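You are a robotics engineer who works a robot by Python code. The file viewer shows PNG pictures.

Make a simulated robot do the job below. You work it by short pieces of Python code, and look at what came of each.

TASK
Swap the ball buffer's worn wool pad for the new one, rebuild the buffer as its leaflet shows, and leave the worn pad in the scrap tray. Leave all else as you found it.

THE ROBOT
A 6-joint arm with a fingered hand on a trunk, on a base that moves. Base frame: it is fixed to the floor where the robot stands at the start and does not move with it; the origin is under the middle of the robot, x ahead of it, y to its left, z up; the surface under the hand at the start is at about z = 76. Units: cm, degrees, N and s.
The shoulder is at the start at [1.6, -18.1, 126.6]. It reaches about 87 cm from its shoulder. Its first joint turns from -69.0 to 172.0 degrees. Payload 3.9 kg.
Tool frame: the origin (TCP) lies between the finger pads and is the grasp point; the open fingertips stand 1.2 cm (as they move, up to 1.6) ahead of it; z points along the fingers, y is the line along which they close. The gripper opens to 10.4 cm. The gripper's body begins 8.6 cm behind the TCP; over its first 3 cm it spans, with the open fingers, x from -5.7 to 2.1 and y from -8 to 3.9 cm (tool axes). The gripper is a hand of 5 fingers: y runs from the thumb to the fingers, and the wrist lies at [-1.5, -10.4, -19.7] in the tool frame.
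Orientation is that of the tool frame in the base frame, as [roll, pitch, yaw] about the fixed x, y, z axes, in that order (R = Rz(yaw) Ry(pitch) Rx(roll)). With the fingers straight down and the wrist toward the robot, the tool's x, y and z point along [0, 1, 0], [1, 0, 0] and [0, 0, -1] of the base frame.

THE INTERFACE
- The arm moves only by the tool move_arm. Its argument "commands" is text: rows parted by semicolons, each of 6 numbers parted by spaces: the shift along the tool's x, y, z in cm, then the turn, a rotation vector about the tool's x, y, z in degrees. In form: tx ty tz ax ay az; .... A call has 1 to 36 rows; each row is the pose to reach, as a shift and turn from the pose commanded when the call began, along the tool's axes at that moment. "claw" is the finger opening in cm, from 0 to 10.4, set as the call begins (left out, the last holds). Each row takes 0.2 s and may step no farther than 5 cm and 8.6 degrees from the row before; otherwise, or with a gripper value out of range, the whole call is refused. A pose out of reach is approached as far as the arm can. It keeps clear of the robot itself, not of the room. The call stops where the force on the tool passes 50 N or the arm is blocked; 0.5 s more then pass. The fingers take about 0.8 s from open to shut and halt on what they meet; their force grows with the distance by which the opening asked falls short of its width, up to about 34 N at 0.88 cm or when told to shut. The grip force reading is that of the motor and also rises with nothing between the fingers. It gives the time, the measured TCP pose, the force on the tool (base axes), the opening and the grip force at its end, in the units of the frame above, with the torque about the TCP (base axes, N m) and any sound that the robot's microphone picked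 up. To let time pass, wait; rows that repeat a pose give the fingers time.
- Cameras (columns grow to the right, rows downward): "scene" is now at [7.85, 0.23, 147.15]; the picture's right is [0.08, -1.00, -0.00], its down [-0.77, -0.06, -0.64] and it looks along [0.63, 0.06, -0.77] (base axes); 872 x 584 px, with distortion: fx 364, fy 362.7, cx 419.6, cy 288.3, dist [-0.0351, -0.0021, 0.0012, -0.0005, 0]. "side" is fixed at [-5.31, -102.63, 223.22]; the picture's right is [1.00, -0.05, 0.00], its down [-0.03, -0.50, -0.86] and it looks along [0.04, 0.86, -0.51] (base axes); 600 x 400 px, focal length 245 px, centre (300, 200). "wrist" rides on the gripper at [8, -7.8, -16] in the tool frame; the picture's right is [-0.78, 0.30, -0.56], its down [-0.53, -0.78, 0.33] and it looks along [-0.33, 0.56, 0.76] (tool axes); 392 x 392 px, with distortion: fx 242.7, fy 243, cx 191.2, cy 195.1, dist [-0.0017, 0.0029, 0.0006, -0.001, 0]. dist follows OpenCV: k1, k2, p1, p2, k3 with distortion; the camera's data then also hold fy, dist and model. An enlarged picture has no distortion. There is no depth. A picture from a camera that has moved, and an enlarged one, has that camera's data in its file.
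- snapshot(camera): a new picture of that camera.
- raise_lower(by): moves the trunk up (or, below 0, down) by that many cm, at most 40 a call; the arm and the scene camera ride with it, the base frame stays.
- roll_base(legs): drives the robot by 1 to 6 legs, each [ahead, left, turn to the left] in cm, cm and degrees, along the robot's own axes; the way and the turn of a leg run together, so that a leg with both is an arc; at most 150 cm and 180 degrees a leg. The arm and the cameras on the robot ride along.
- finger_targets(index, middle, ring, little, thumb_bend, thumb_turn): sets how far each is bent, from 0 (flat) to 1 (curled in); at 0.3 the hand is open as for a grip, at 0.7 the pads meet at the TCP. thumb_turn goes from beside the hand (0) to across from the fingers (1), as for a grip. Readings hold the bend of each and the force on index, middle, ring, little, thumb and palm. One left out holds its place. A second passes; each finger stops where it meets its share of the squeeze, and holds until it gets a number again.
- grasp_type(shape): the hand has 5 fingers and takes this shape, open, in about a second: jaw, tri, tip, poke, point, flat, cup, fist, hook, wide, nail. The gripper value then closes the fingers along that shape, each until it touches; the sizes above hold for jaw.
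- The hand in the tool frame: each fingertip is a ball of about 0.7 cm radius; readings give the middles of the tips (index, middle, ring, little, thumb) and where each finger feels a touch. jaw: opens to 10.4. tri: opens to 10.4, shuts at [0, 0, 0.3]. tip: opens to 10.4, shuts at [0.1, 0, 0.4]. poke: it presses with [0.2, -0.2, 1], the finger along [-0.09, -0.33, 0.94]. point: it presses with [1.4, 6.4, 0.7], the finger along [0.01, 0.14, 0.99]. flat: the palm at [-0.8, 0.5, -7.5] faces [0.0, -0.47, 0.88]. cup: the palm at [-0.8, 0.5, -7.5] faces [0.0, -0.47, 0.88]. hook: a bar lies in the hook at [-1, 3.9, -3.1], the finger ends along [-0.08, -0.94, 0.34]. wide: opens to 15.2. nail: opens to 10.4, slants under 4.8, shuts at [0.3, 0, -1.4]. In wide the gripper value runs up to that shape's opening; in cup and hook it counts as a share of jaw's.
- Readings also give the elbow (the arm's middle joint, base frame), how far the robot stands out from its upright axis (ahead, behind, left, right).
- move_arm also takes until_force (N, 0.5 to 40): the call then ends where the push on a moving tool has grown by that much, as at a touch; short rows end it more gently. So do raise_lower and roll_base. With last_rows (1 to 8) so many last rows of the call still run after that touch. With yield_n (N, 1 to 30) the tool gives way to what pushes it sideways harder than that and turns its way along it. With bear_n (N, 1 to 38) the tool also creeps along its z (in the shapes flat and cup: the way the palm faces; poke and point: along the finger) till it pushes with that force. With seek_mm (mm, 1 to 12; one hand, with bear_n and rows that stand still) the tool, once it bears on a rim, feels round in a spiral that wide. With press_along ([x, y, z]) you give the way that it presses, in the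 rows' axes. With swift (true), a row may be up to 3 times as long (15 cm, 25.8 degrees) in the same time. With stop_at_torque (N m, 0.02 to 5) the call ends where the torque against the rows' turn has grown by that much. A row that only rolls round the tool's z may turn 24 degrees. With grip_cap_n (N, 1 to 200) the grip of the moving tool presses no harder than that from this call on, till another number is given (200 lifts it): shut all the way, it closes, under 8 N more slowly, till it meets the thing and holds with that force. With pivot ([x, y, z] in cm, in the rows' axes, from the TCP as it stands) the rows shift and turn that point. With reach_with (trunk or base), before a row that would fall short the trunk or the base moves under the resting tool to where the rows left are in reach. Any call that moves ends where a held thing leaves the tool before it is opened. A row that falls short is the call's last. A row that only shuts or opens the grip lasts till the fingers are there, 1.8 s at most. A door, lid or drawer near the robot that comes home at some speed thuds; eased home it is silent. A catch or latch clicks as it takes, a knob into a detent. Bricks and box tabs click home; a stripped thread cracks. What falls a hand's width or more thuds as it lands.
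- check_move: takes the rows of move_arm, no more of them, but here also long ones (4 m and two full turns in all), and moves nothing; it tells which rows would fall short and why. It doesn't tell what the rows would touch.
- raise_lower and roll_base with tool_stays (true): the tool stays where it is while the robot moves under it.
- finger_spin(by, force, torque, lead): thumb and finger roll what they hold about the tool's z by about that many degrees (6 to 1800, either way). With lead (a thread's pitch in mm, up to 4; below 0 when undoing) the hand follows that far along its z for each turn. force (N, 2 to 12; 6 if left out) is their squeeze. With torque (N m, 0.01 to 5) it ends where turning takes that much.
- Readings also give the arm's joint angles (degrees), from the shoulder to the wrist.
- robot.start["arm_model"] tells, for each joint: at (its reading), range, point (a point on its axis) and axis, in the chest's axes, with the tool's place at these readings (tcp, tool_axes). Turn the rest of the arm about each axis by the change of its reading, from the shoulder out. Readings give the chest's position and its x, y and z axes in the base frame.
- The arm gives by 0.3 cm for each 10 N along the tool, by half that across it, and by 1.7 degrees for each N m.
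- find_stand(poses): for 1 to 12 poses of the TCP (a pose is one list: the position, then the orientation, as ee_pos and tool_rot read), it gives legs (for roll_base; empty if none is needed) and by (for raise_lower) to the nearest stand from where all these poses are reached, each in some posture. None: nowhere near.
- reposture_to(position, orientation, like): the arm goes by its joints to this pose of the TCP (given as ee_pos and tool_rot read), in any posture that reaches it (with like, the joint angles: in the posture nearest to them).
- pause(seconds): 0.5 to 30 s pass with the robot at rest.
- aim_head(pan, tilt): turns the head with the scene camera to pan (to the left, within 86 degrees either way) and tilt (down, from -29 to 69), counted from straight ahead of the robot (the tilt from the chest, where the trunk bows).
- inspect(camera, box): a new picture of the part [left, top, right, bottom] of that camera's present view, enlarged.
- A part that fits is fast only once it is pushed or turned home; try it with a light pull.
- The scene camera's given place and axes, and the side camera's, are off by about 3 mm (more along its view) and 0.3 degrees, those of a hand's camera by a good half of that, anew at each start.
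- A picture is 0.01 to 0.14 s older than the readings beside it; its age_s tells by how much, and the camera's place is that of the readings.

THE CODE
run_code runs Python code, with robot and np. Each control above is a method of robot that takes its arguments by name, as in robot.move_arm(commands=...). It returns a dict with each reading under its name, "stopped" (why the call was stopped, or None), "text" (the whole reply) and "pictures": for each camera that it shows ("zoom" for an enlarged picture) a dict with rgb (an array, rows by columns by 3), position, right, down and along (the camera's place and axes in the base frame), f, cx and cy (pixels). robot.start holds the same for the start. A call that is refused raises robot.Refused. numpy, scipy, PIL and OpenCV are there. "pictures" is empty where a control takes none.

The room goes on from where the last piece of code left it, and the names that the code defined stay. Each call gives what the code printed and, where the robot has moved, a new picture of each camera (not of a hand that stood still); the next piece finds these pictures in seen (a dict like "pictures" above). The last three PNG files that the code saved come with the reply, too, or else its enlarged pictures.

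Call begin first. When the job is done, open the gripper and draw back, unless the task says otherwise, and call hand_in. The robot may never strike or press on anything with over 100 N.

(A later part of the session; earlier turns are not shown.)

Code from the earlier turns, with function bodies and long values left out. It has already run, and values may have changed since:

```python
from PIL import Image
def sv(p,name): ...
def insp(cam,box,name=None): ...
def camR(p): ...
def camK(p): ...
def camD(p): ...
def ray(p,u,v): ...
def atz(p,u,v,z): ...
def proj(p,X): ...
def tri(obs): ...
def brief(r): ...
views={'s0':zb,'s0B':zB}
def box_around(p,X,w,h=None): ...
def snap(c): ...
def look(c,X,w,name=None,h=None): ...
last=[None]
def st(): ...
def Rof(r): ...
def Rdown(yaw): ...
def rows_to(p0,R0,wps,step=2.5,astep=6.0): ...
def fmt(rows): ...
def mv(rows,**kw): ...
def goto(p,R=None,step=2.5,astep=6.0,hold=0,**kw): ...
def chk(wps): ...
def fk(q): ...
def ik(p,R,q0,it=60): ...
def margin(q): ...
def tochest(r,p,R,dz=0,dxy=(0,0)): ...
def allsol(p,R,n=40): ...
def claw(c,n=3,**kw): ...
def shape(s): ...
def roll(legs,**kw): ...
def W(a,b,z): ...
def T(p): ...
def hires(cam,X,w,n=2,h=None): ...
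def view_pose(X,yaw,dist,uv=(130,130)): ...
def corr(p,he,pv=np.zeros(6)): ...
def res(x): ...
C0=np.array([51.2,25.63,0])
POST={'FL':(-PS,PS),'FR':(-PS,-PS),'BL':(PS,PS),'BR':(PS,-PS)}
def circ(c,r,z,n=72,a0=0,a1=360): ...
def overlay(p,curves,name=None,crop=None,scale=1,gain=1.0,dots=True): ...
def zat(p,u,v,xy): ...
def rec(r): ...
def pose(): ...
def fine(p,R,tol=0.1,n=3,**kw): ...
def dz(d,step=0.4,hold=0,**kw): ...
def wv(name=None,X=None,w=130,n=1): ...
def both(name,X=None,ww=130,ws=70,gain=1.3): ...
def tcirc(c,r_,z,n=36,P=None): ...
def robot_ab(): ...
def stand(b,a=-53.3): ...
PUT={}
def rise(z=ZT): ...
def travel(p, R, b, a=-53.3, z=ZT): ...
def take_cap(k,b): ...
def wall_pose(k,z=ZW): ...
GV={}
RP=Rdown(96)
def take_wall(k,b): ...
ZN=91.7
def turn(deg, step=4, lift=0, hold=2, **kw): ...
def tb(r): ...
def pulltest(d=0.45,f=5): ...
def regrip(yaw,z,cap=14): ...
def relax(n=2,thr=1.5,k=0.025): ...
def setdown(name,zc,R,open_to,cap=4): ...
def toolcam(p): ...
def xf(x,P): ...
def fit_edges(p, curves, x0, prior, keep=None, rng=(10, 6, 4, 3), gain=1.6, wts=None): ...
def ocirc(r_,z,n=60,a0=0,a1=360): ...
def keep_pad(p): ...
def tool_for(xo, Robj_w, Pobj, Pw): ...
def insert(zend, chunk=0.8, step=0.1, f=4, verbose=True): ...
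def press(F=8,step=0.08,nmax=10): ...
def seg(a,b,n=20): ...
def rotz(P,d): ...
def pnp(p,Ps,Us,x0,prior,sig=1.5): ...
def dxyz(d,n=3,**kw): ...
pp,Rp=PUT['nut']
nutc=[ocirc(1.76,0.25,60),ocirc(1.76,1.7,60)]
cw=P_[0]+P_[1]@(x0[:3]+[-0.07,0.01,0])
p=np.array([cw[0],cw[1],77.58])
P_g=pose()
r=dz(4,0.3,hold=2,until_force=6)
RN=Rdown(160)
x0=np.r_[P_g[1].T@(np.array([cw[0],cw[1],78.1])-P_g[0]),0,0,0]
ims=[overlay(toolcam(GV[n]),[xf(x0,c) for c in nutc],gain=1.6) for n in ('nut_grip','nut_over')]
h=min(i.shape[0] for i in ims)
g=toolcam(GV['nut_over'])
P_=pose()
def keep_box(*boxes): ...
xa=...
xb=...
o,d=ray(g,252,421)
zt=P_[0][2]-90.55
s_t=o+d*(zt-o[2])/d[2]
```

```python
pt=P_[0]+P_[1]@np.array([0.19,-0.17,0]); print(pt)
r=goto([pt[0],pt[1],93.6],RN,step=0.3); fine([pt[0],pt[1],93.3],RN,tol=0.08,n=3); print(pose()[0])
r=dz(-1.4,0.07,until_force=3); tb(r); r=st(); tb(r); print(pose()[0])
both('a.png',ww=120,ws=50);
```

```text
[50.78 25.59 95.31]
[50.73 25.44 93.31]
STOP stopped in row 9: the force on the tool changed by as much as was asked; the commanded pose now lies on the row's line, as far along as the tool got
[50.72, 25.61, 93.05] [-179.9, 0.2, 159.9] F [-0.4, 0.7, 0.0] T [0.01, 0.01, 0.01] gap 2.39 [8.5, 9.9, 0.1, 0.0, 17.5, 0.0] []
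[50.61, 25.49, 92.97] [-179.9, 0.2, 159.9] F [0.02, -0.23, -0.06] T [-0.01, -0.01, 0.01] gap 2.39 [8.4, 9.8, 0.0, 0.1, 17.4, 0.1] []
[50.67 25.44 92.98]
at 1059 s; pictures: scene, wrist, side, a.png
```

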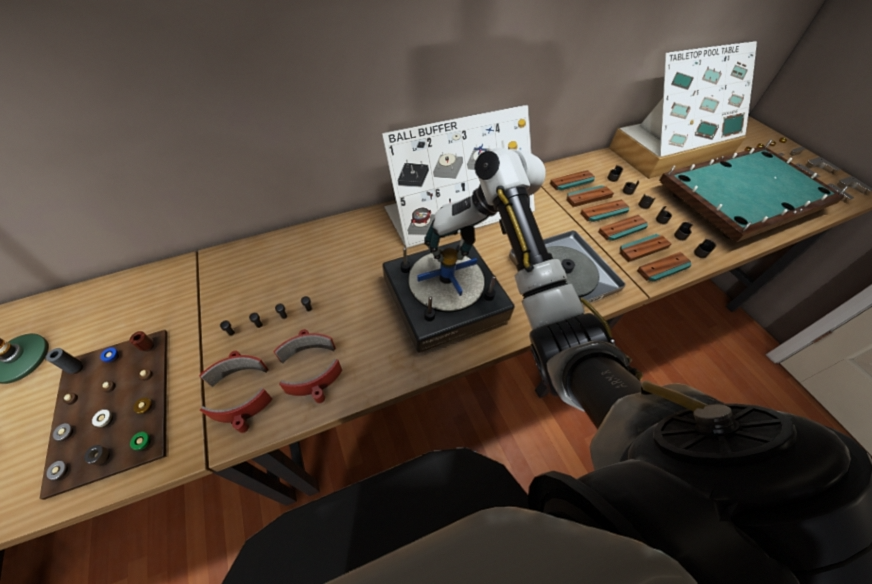

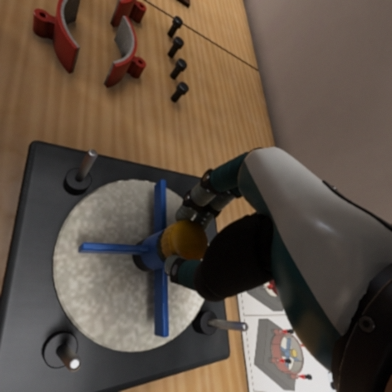

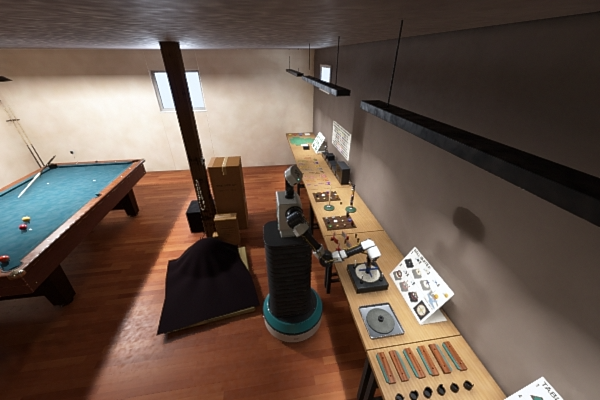

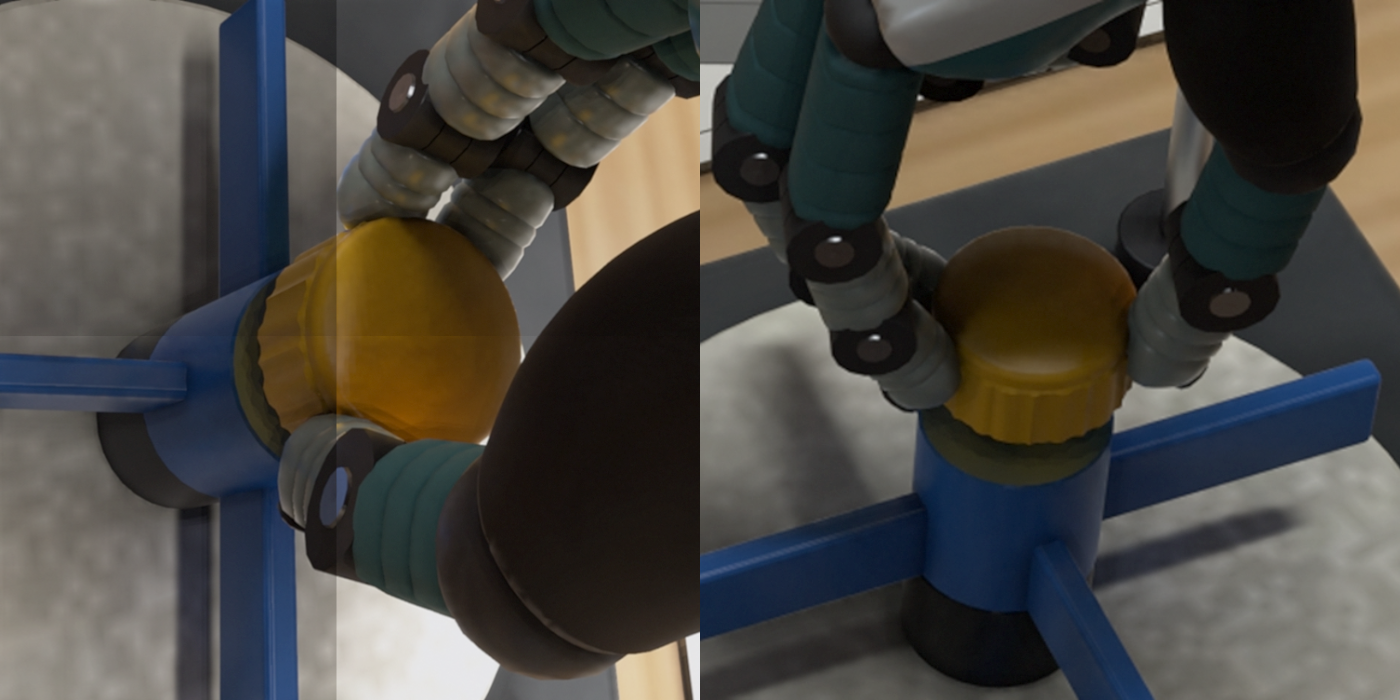

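```python
r=dz(0.25,0.125); r=dxyz([0.33,0.17,0],4); print(pose()[0])
r=dz(-1.4,0.07,until_force=3); tb(r); r=st(); tb(r); print(pose()[0])
both('a.png',ww=120,ws=50);
```

```text
[51.07 25.8  93.25]
STOP stopped in row 7: the force on the tool changed by as much as was asked; the commanded pose now lies on the row's line, as far along as the tool got
[51.01, 25.7, 93.01] [-179.8, 0.2, 159.9] F [0.1, 0.0, 1.2] T [0.01, -0.02, -0.02] gap 2.41 [8.9, 9.9, 0.0, 0.0, 17.9, 0.1] []
[51.0, 25.72, 93.0] [-179.9, 0.2, 159.9] F [-0.47, -0.02, 0.25] T [-0.01, 0.02, 0.0] gap 2.4 [8.9, 9.9, 0.1, 0.1, 17.9, 0.0] []
[51.   25.72 92.99]
at 1063 s; pictures: scene, wrist, side, a.png
```

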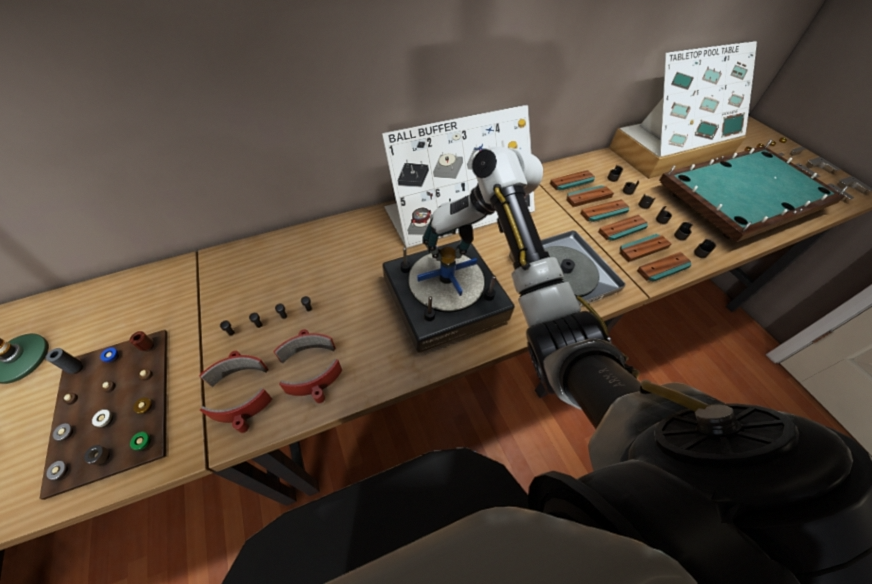

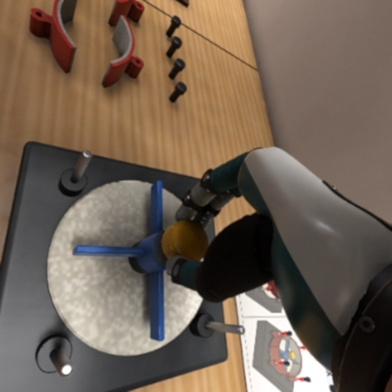

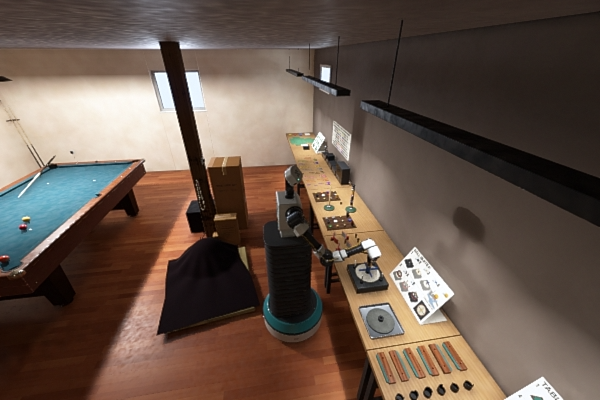

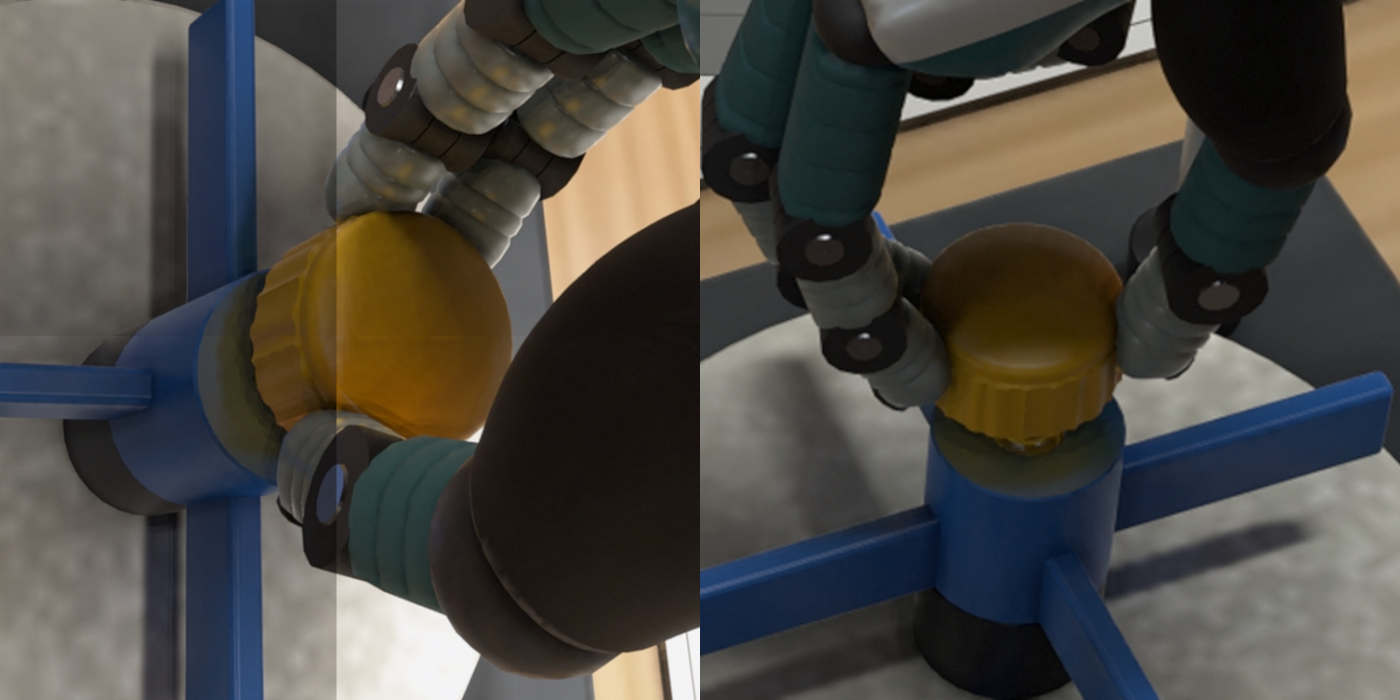

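```python
r=dz(0.2,0.1); r=dxyz([-0.14,-0.15,0],4); print(pose()[0])
r=dz(-1.4,0.07,until_force=3); tb(r); r=st(); tb(r); print(pose()[0])
both('a.png',ww=120,ws=50);
```

```text
[50.94 25.55 93.24]
STOP stopped in row 18: the force on the tool changed by as much as was asked; the commanded pose now lies on the row's line, as far along as the tool got
[50.76, 25.54, 92.2] [-180.0, 0.1, 160.0] F [-0.8, 2.0, 0.6] T [0.03, 0.03, 0.04] gap 2.41 [10.0, 8.7, 0.0, 0.1, 16.4, 0.0] []
[50.75, 25.55, 92.2] [179.9, 0.0, 160.0] F [-0.51, 1.19, 0.37] T [0.01, 0.0, 0.04] gap 2.41 [9.5, 8.7, 0.0, 0.0, 16.5, 0.1] []
[50.85 25.53 92.21]
at 1069 s; pictures: scene, wrist, side, a.png
```

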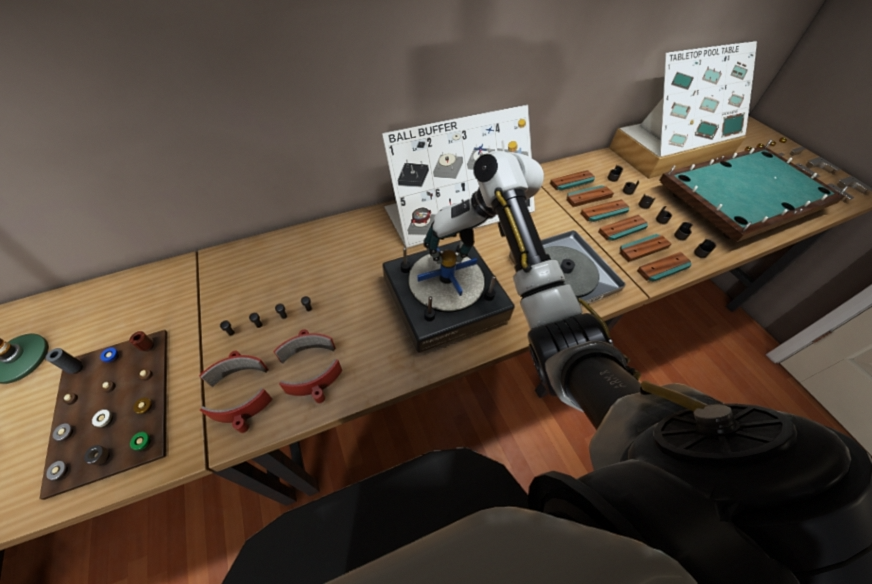

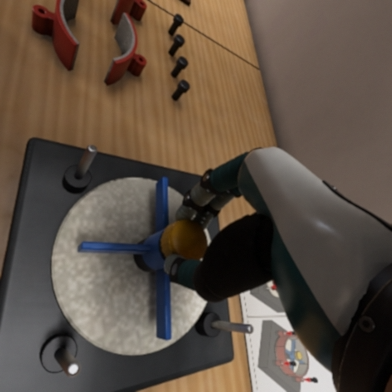

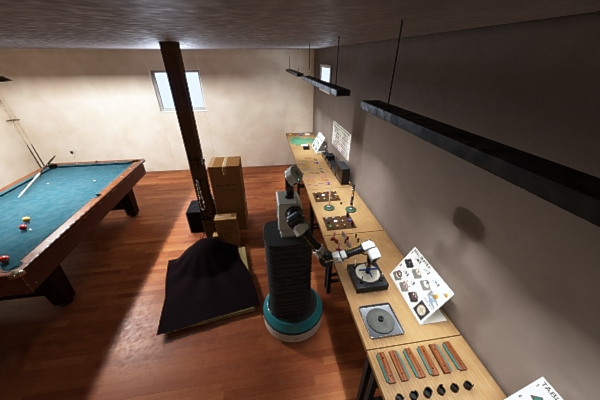

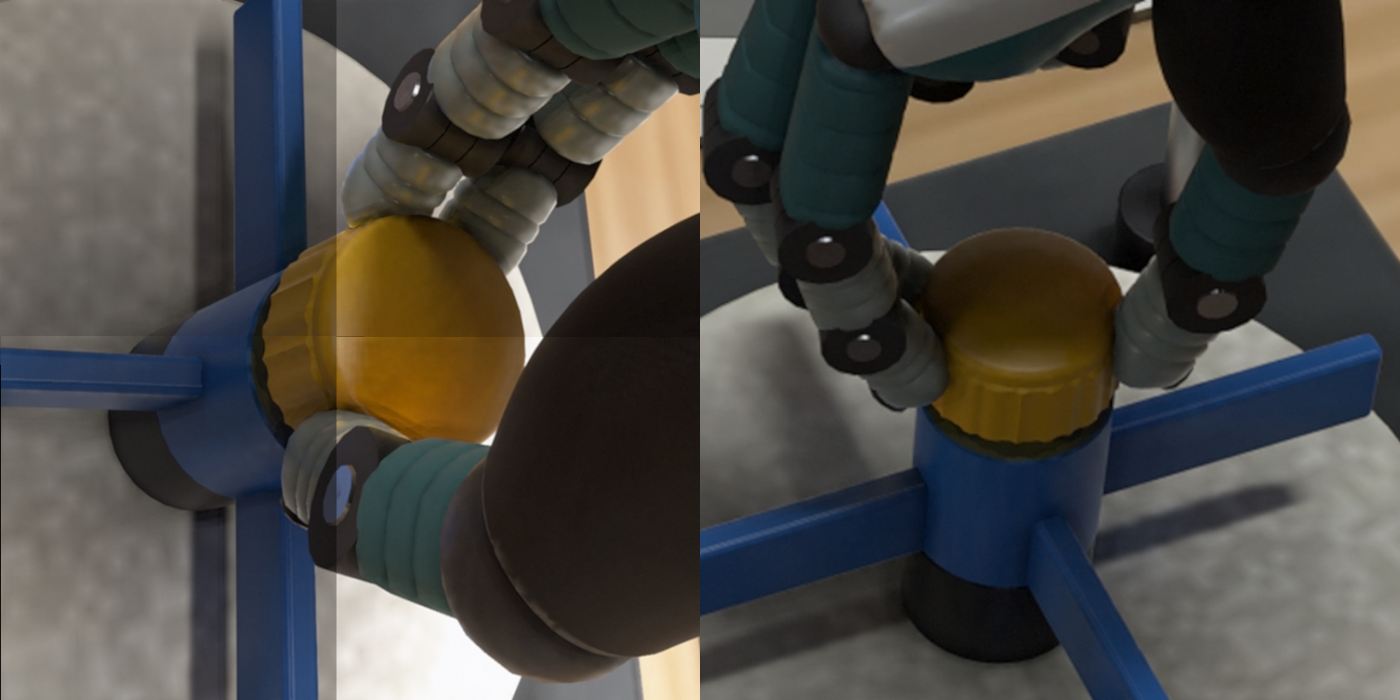

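```python
r=press(2.0,0.06,4); ton=0
for j in range(4):
    r=turn(-29,3,lift=-0.015,stop_at_torque=0.15,pivot=[-0.12,0.08,0]); tb(r); ton+=29
    if r['stopped']: break
    relax(1,thr=2)
r=dz(0.12,0.06,hold=2); tb(r)
off,r=pulltest(0.4,4); print('loose?',off); tb(r)
wv('a.png',w=150,n=2);
```

```text
[50.76, 25.56, 92.18] [179.9, 0.0, 160.0] F [-0.28, -0.34, 1.6] T [0.02, -0.02, -0.02] gap 2.43 [8.9, 8.4, 0.0, 0.0, 17.6, 0.0] []
[50.77, 25.57, 92.16] [179.8, 0.0, 159.9] F [-0.8, -1.08, 1.42] T [0.05, -0.03, -0.01] gap 2.54 [8.5, 8.0, 0.0, 0.0, 17.7, 0.0] []
[50.88, 25.5, 92.16] [179.8, 0.0, 159.9] F [-0.87, -0.56, 3.55] T [0.05, -0.01, -0.04] gap 2.55 [8.8, 8.7, 0.0, 0.0, 17.9, 0.1] []
[50.87, 25.71, 92.08] [179.8, 0.0, 130.9] F [0.21, 1.68, 3.35] T [0.03, -0.05, 0.02] gap 2.46 [9.2, 9.3, 0.1, 0.1, 17.0, 0.0] []
[50.97, 25.78, 92.08] [179.7, -0.1, 101.9] F [3.13, 0.22, 2.82] T [-0.01, -0.04, 0.0] gap 2.47 [8.9, 10.6, 0.0, 0.0, 16.5, 0.0] []
[51.1, 25.8, 92.08] [179.4, 0.2, 73.2] F [3.01, 0.64, 3.31] T [-0.04, -0.02, 0.0] gap 2.47 [9.4, 10.2, 0.0, 0.0, 16.5, 0.0] []
[51.28, 25.72, 92.01] [179.5, 0.1, 44.2] F [2.01, -2.69, 2.66] T [0.01, -0.02, 0.04] gap 2.54 [10.3, 10.2, 0.0, 0.0, 15.6, 0.0] []
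[51.28, 25.72, 92.02] [179.6, 0.0, 44.2] F [3.39, -0.33, 0.88] T [0.0, -0.03, 0.03] gap 2.54 [10.2, 10.2, 0.0, 0.1, 16.5, 0.1] []
STOP stopped in row 6: the force on the tool changed by as much as was asked; the commanded pose now lies on the row's line, as far along as the tool got
loose? False
[51.31, 25.77, 92.04] [179.5, 0.1, 44.2] F [2.1, 0.7, -0.7] T [0.0, -0.04, -0.04] gap 2.53 [9.2, 10.8, 0.1, 0.1, 16.9, 0.1] []
at 1087 s; pictures: scene, wrist, side, a.png
```

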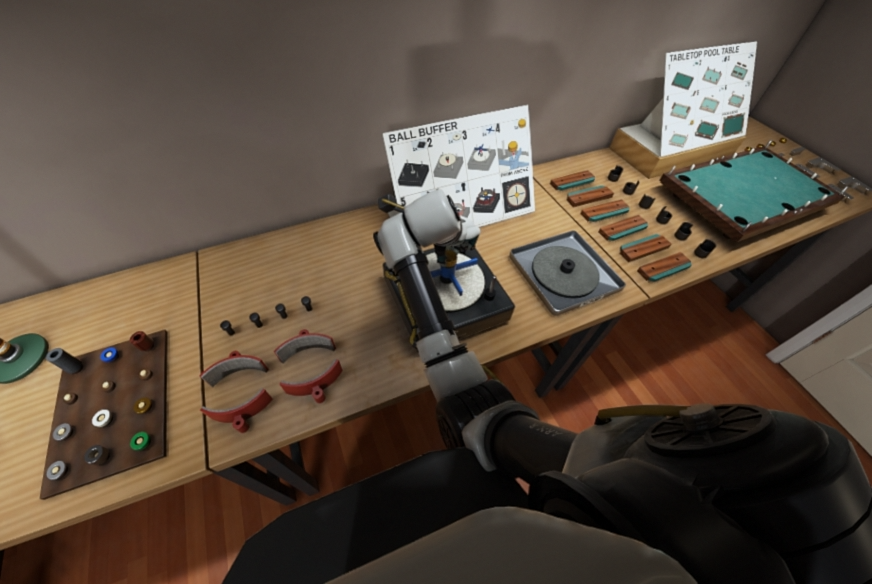

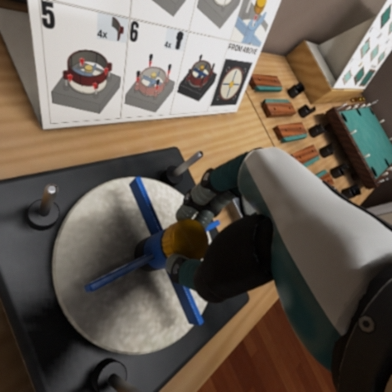

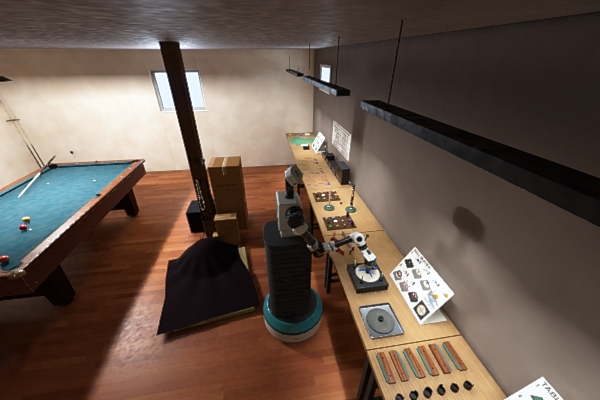

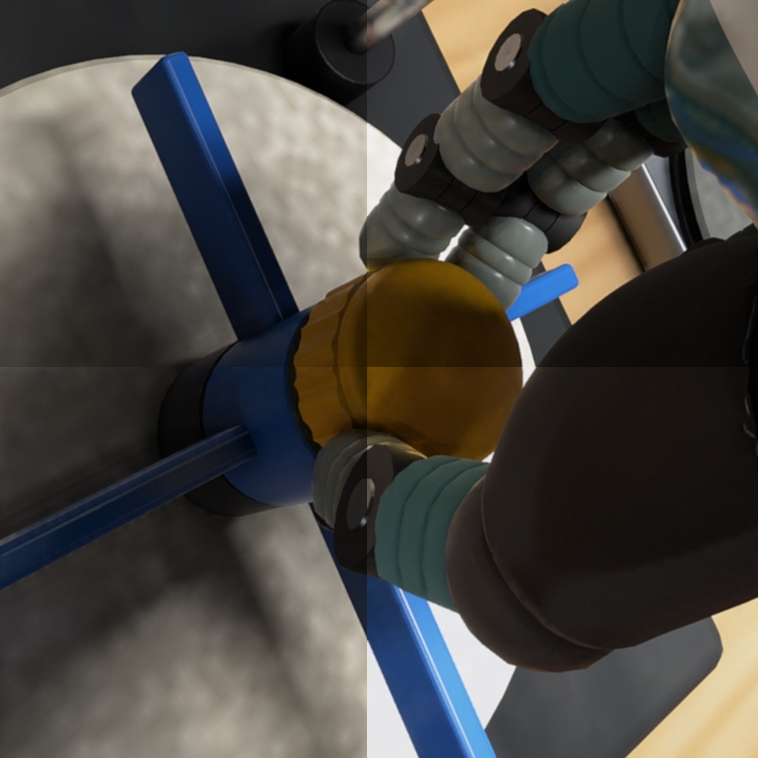

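```python
def regrip2(yaw,z,cap=20):
    claw(5.2,3); c=W(-0.1,0,z)
    goto(c,Rdown(yaw),astep=8); fine(c,Rdown(yaw),tol=0.1,n=2)
    return claw(0,5,grip_cap_n=cap)
tight=False
def stroke(limit=0.12):
    global ton,tight
    r=regrip2(165,ZN+max(0,0.12*(1450-ton)/360))
    for j in range(4):
        y0=last[0]['tool_rot'][2]
        r=turn(-30,3.75,lift=-0.01,stop_at_torque=limit); ton+=y0-r['tool_rot'][2]
        if r['stopped'] or r['ft_torque'][2]>limit+0.02: tb(r); tight=True; return
        if j<3: relax(1,thr=3)
    print(round(ton),end=' '); tb(r)
for s_ in range(6):
    stroke()
    if tight: break
print(ton,tight)
```

```text
236 [51.29, 25.46, 92.08] [-180.0, -0.2, 44.9] F [-0.65, -1.3, 0.09] T [-0.02, -0.04, 0.05] gap 2.31 [10.9, 10.1, 0.1, 0.0, 18.3, 0.1] []
356 [51.22, 25.56, 92.07] [179.7, -0.2, 44.8] F [2.88, -0.21, -0.21] T [-0.06, 0.02, 0.02] gap 2.29 [13.9, 10.8, 0.0, 0.0, 18.9, 0.0] []
476 [51.2, 25.55, 91.99] [179.9, -0.2, 44.8] F [0.48, -2.58, -0.23] T [-0.06, -0.01, 0.03] gap 2.34 [11.2, 10.4, 0.0, 0.0, 18.8, 0.0] []
595 [51.26, 25.52, 92.03] [179.6, 0.3, 45.1] F [1.77, -5.89, -3.15] T [-0.06, -0.06, -0.01] gap 2.07 [12.3, 15.2, 0.1, 0.0, 19.3, 0.0] []
715 [51.19, 25.59, 91.96] [179.8, 0.0, 45.4] F [0.54, -2.06, 0.04] T [-0.02, -0.01, 0.01] gap 2.51 [8.0, 8.9, 0.0, 0.0, 12.7, 0.0] []
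835 [51.15, 25.63, 91.84] [179.8, -0.2, 44.9] F [2.28, -0.1, 0.13] T [-0.01, -0.03, 0.01] gap 2.56 [11.3, 10.9, 0.0, 0.0, 16.8, 0.0] []
835.1000000000001 False
at 1204 s; pictures: scene, wrist, side
```

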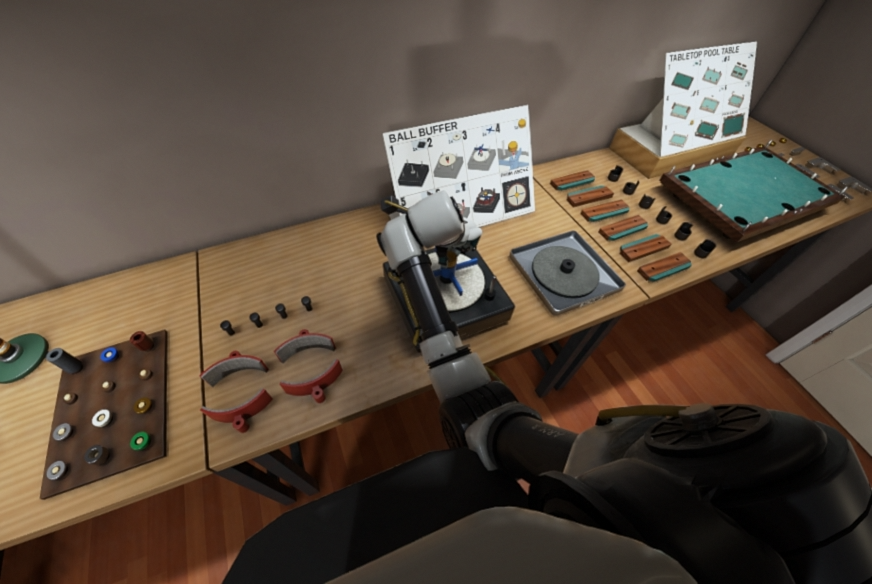

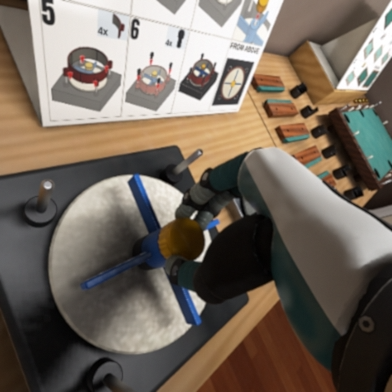

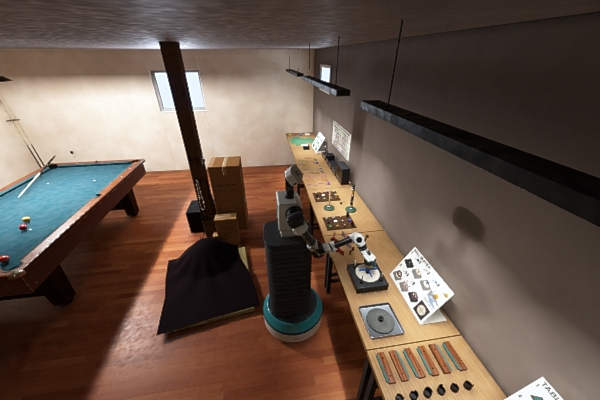

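```python
for s_ in range(7):
    stroke()
    if tight: break
print(ton,tight); r=st(); tb(r)
both('a.png',ww=150,ws=50);
```

```text
955 [51.14, 25.63, 91.91] [179.4, 0.4, 44.9] F [1.38, -2.36, -0.07] T [-0.02, 0.0, 0.05] gap 2.3 [11.8, 11.6, 0.0, 0.0, 19.5, 0.0] []
1076 [51.06, 25.52, 91.81] [179.9, 0.3, 44.8] F [2.77, -1.33, 0.29] T [-0.06, 0.0, 0.03] gap 2.59 [13.2, 12.2, 0.1, 0.0, 18.3, 0.1] []
1196 [51.23, 25.62, 91.63] [179.5, 0.0, 44.8] F [-0.99, -1.65, -0.17] T [-0.03, -0.04, 0.05] gap 2.46 [10.0, 11.1, 0.0, 0.1, 18.8, 0.0] []
1316 [51.21, 25.45, 91.87] [179.5, 0.2, 44.9] F [1.71, -2.99, 0.29] T [-0.06, -0.02, 0.06] gap 2.15 [12.7, 10.8, 0.0, 0.0, 19.4, 0.1] []
[51.27, 25.58, 91.55] [-179.9, 0.6, 45.1] F [1.93, -1.89, 0.0] T [-0.09, -0.1, 0.15] gap 2.42 [11.5, 12.3, 0.1, 0.0, 18.1, 0.0] []
1436.3999999999999 True
[51.27, 25.58, 91.55] [-179.9, 0.6, 45.1] F [2.16, -2.34, 0.05] T [-0.07, -0.1, 0.14] gap 2.42 [11.7, 12.6, 0.1, 0.1, 18.2, 0.0] []
at 1297 s; pictures: scene, wrist, side, a.png
```

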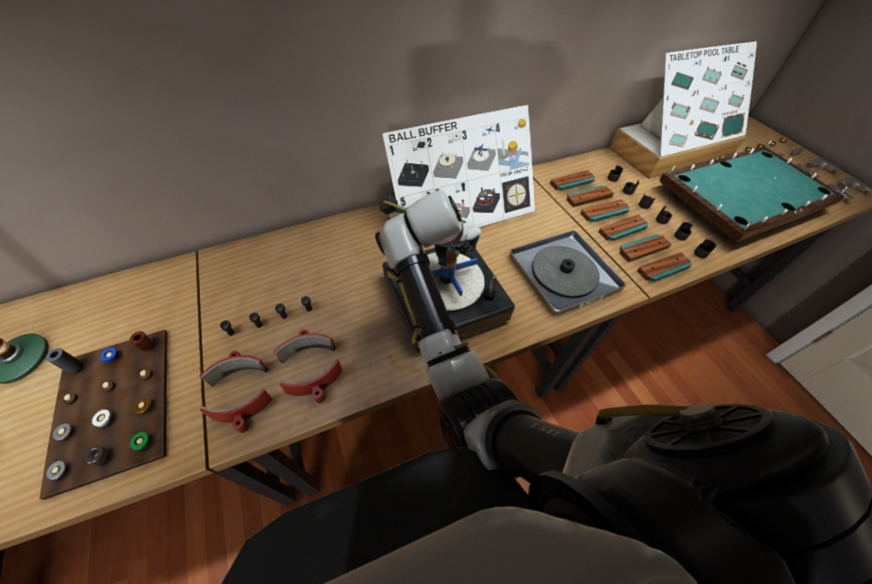

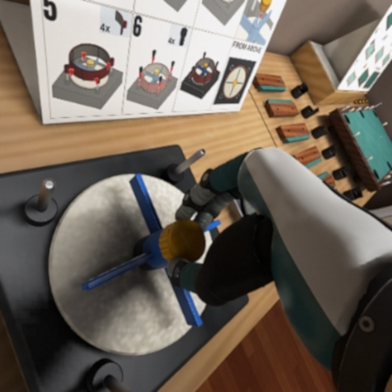

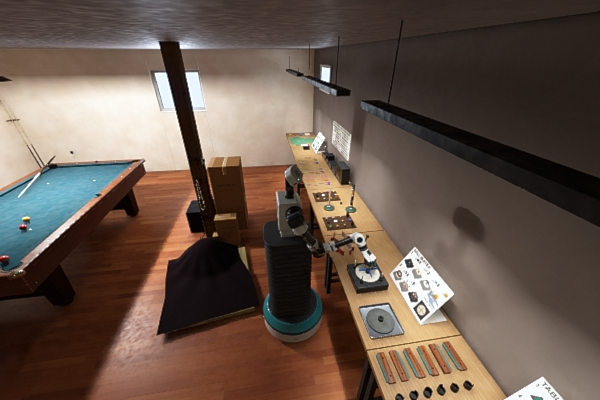

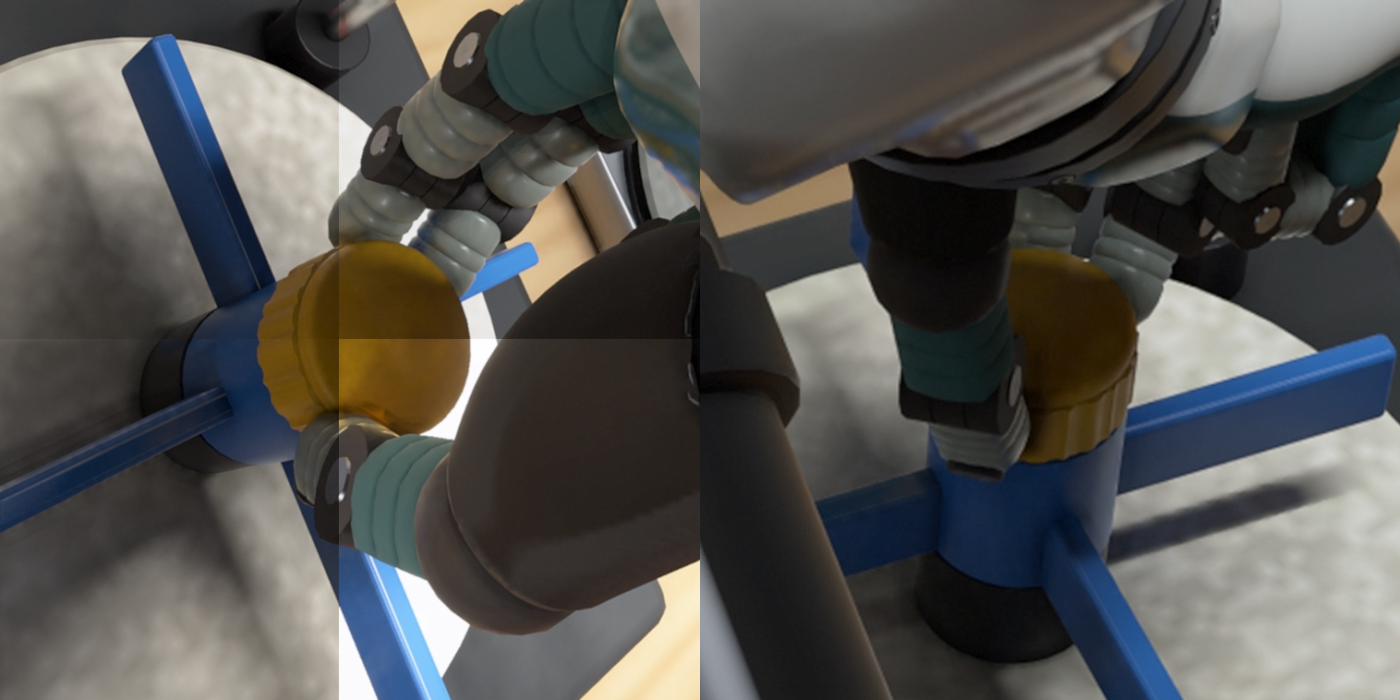

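```python
r=regrip2(130,ZN,cap=24); tb(r); T0=np.mean([st()['ft_torque'][2] for i in range(3)]); print(T0)
for i in range(12):
    r=turn(-3,1.0,hold=3,stop_at_torque=0.3); tq=np.mean([r['ft_torque'][2],st()['ft_torque'][2]]); print(round(tq,3),end=' '); tb(r)
    if tq>0.265 or r['stopped']: break
wv('a.png',w=150,n=2); print(r['text'][-300:])
```

```text
[51.29, 25.71, 91.63] [179.9, 0.4, 130.0] F [0.67, 0.16, -0.01] T [-0.02, -0.07, 0.07] gap 2.4 [8.9, 10.2, 0.0, 0.1, 18.1, 0.0] []
0.06666666666666667
0.145 [51.24, 25.77, 91.62] [-180.0, 0.3, 127.1] F [2.49, -1.01, -0.31] T [-0.03, -0.04, 0.12] gap 2.26 [10.9, 13.4, 0.1, 0.0, 22.9, 0.1] []
0.155 [51.22, 25.73, 91.62] [-179.9, 0.2, 124.3] F [2.96, -1.16, -0.28] T [-0.06, -0.02, 0.14] gap 2.26 [11.6, 13.6, 0.1, 0.1, 23.1, 0.1] []
0.17 [51.25, 25.76, 91.62] [-179.9, 0.0, 121.6] F [0.56, -1.65, -0.3] T [0.01, -0.02, 0.15] gap 2.2 [10.4, 12.2, 0.0, 0.0, 20.9, 0.1] []
0.175 [51.25, 25.76, 91.61] [179.6, 0.3, 118.5] F [0.75, -0.67, 0.2] T [-0.02, -0.02, 0.16] gap 2.2 [10.7, 12.7, 0.0, 0.1, 21.6, 0.1] []
0.215 [51.23, 25.79, 91.63] [179.9, 0.3, 115.4] F [-0.58, 1.23, -0.53] T [-0.02, -0.08, 0.21] gap 2.19 [11.9, 13.3, 0.0, 0.0, 22.1, 0.0] []
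0.26 [51.27, 25.77, 91.64] [179.9, 0.2, 112.4] F [-1.09, -0.07, -0.13] T [0.0, -0.07, 0.25] gap 2.11 [9.7, 12.1, 0.0, 0.0, 21.8, 0.1] []
0.255 [51.27, 25.8, 91.65] [179.9, 0.4, 109.4] F [-1.52, -1.23, -1.68] T [0.04, -0.1, 0.25] gap 2.1 [9.6, 12.5, 0.0, 0.1, 22.4, 0.0] []
0.295 [51.18, 25.74, 91.75] [179.8, 0.3, 106.4] F [1.48, -0.04, -0.92] T [0.01, -0.08, 0.28] gap 2.09 [10.3, 14.3, 0.0, 0.1, 21.0, 0.0] []
s z of: [140.0, -110.0]
trunk travel left (down, up): [-40.0, 5.8]
robot x, y, heading: [-4.85, 49.48, 5.7]
stands out: [59.3, 30.9, 29.2, 36.3]
chest position: [-7.46, 48.86, 129.67]
chest axes: [[0.9949, 0.1, -0.0115], [-0.1, 0.995, 0.0029], [0.0118, -0.0017, 0.9999]]
head pan, tilt: [-21.9, 52.0]
at 1322 s; pictures: scene, wrist, side, a.png
```

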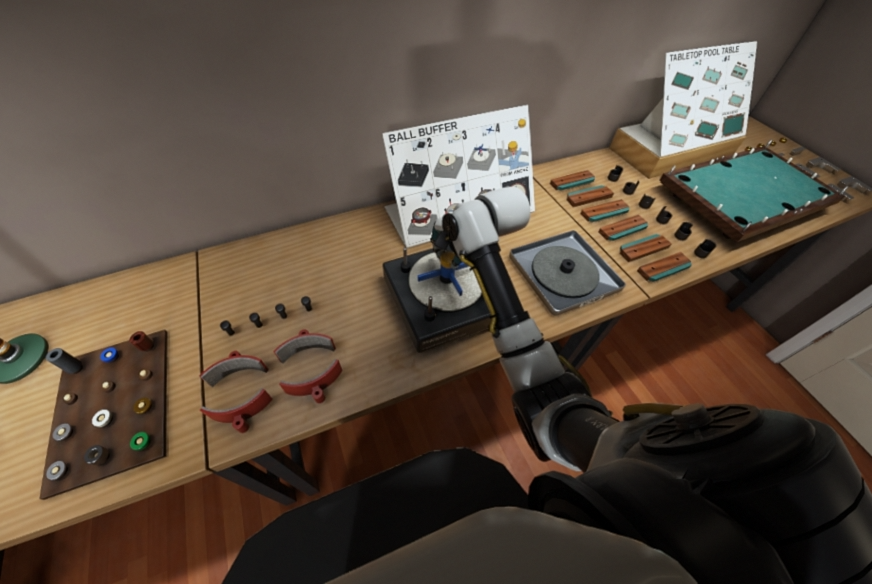

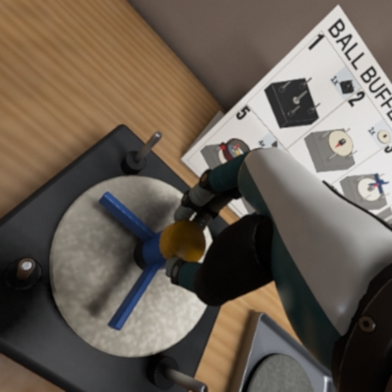

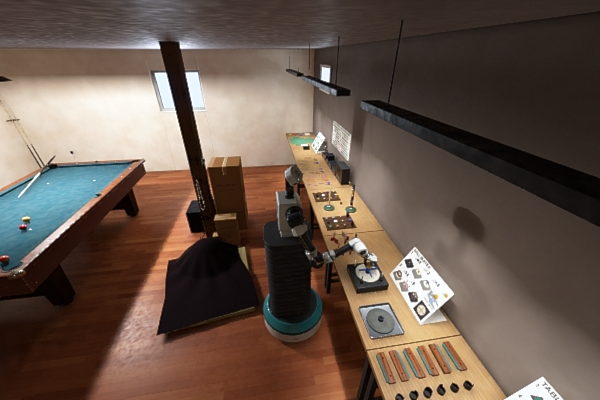

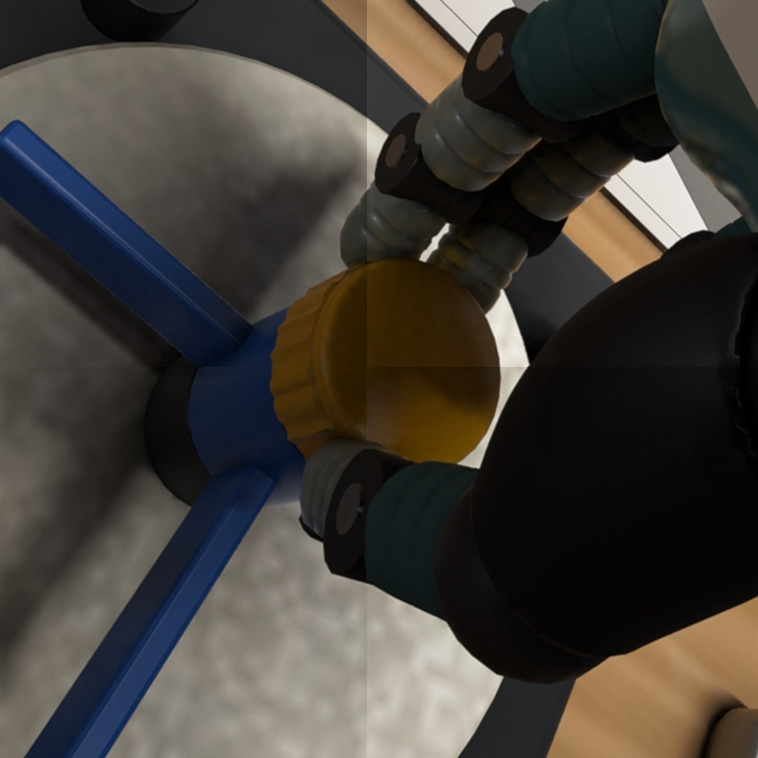

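```python
claw(0,2,grip_cap_n=5); claw(5.4,5); r=dz(6,0.5,until_force=3); assert not r['stopped']
p,R=view_pose(W(0,0,88),96,34,(110,170)); r=goto(p,R,hold=3); st()
views['w9']=hires('wrist',W(0,0,88),210,3)
cur=[]
for k in POST:
    c=W(*POST[k],0);cur+=[circ(c,0.25,90.65,12),circ(c,1.15,85.4,36)]
cur+=[circ(C0,1.75,92.0,48),circ(C0,1.75,90.6,48)]+[seg(W(2*a,2*b,88.97),W(7.05*a,7.05*b,88.97)) for a,b in ((1,0),(0,1),(-1,0),(0,-1))]
overlay(views['w9'],cur,'a.png',gain=1.4);
```

```text
at 1332 s; pictures: scene, wrist, side, a.png
```

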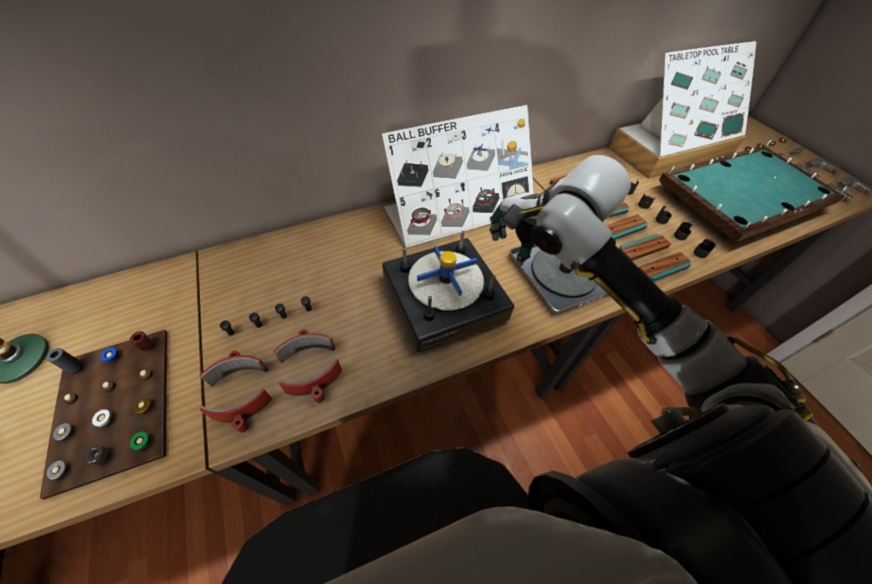

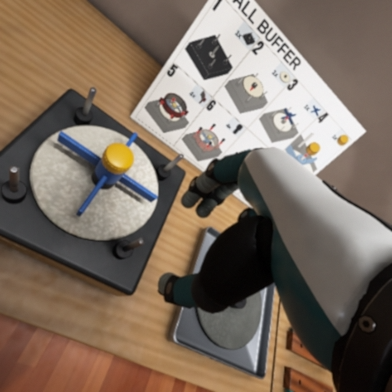

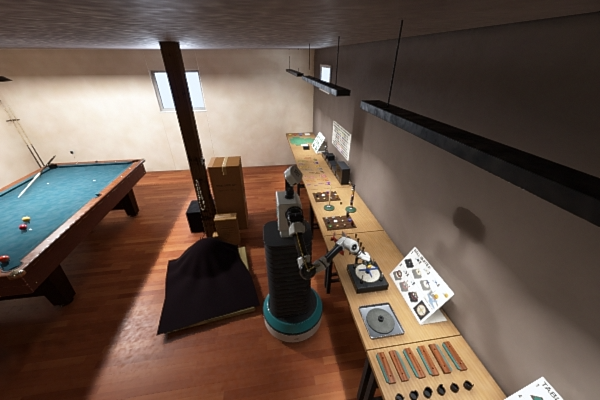

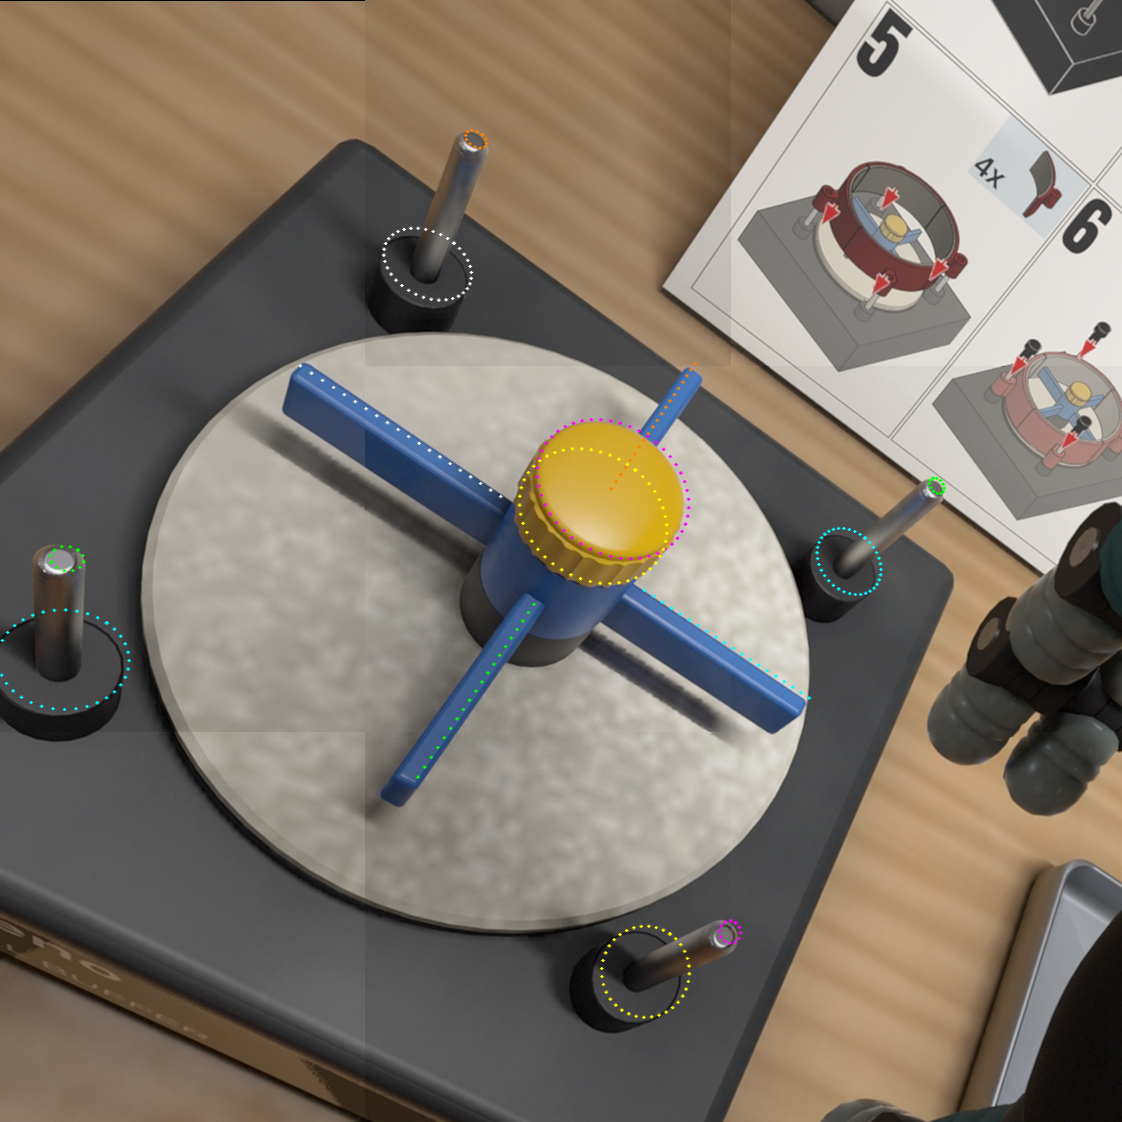

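```python
pp,Rp=PUT['wallBR']
claw(5.2,1); travel(pp,RP,61,a=-55,z=98)
p,R=view_pose(pp+[-1.5,0,0],120,25,(100,170)); print(T(p)); r=goto(p,R,step=1,until_force=6,hold=2); st()
views['m1']=hires('wrist',pp+[-1.5,0,0],190,3); sv(views['m1'],'a.png')
r=goto([p[0],p[1],89],R); p,R=view_pose(pp+[-1.5,0,0],70,27,(100,190)); print(T(p)); r=goto([p[0],p[1],89],R); r=goto(p,R,step=1,until_force=6,hold=2); st()
views['m2']=hires('wrist',pp+[-1.5,0,0],190,3); sv(views['m2'],'b.png')
```

```text
[-1.25 25.25 84.35]
[-7.29 29.88 86.9 ]
at 1351 s; pictures: scene, wrist, side, a.png, b.png
```

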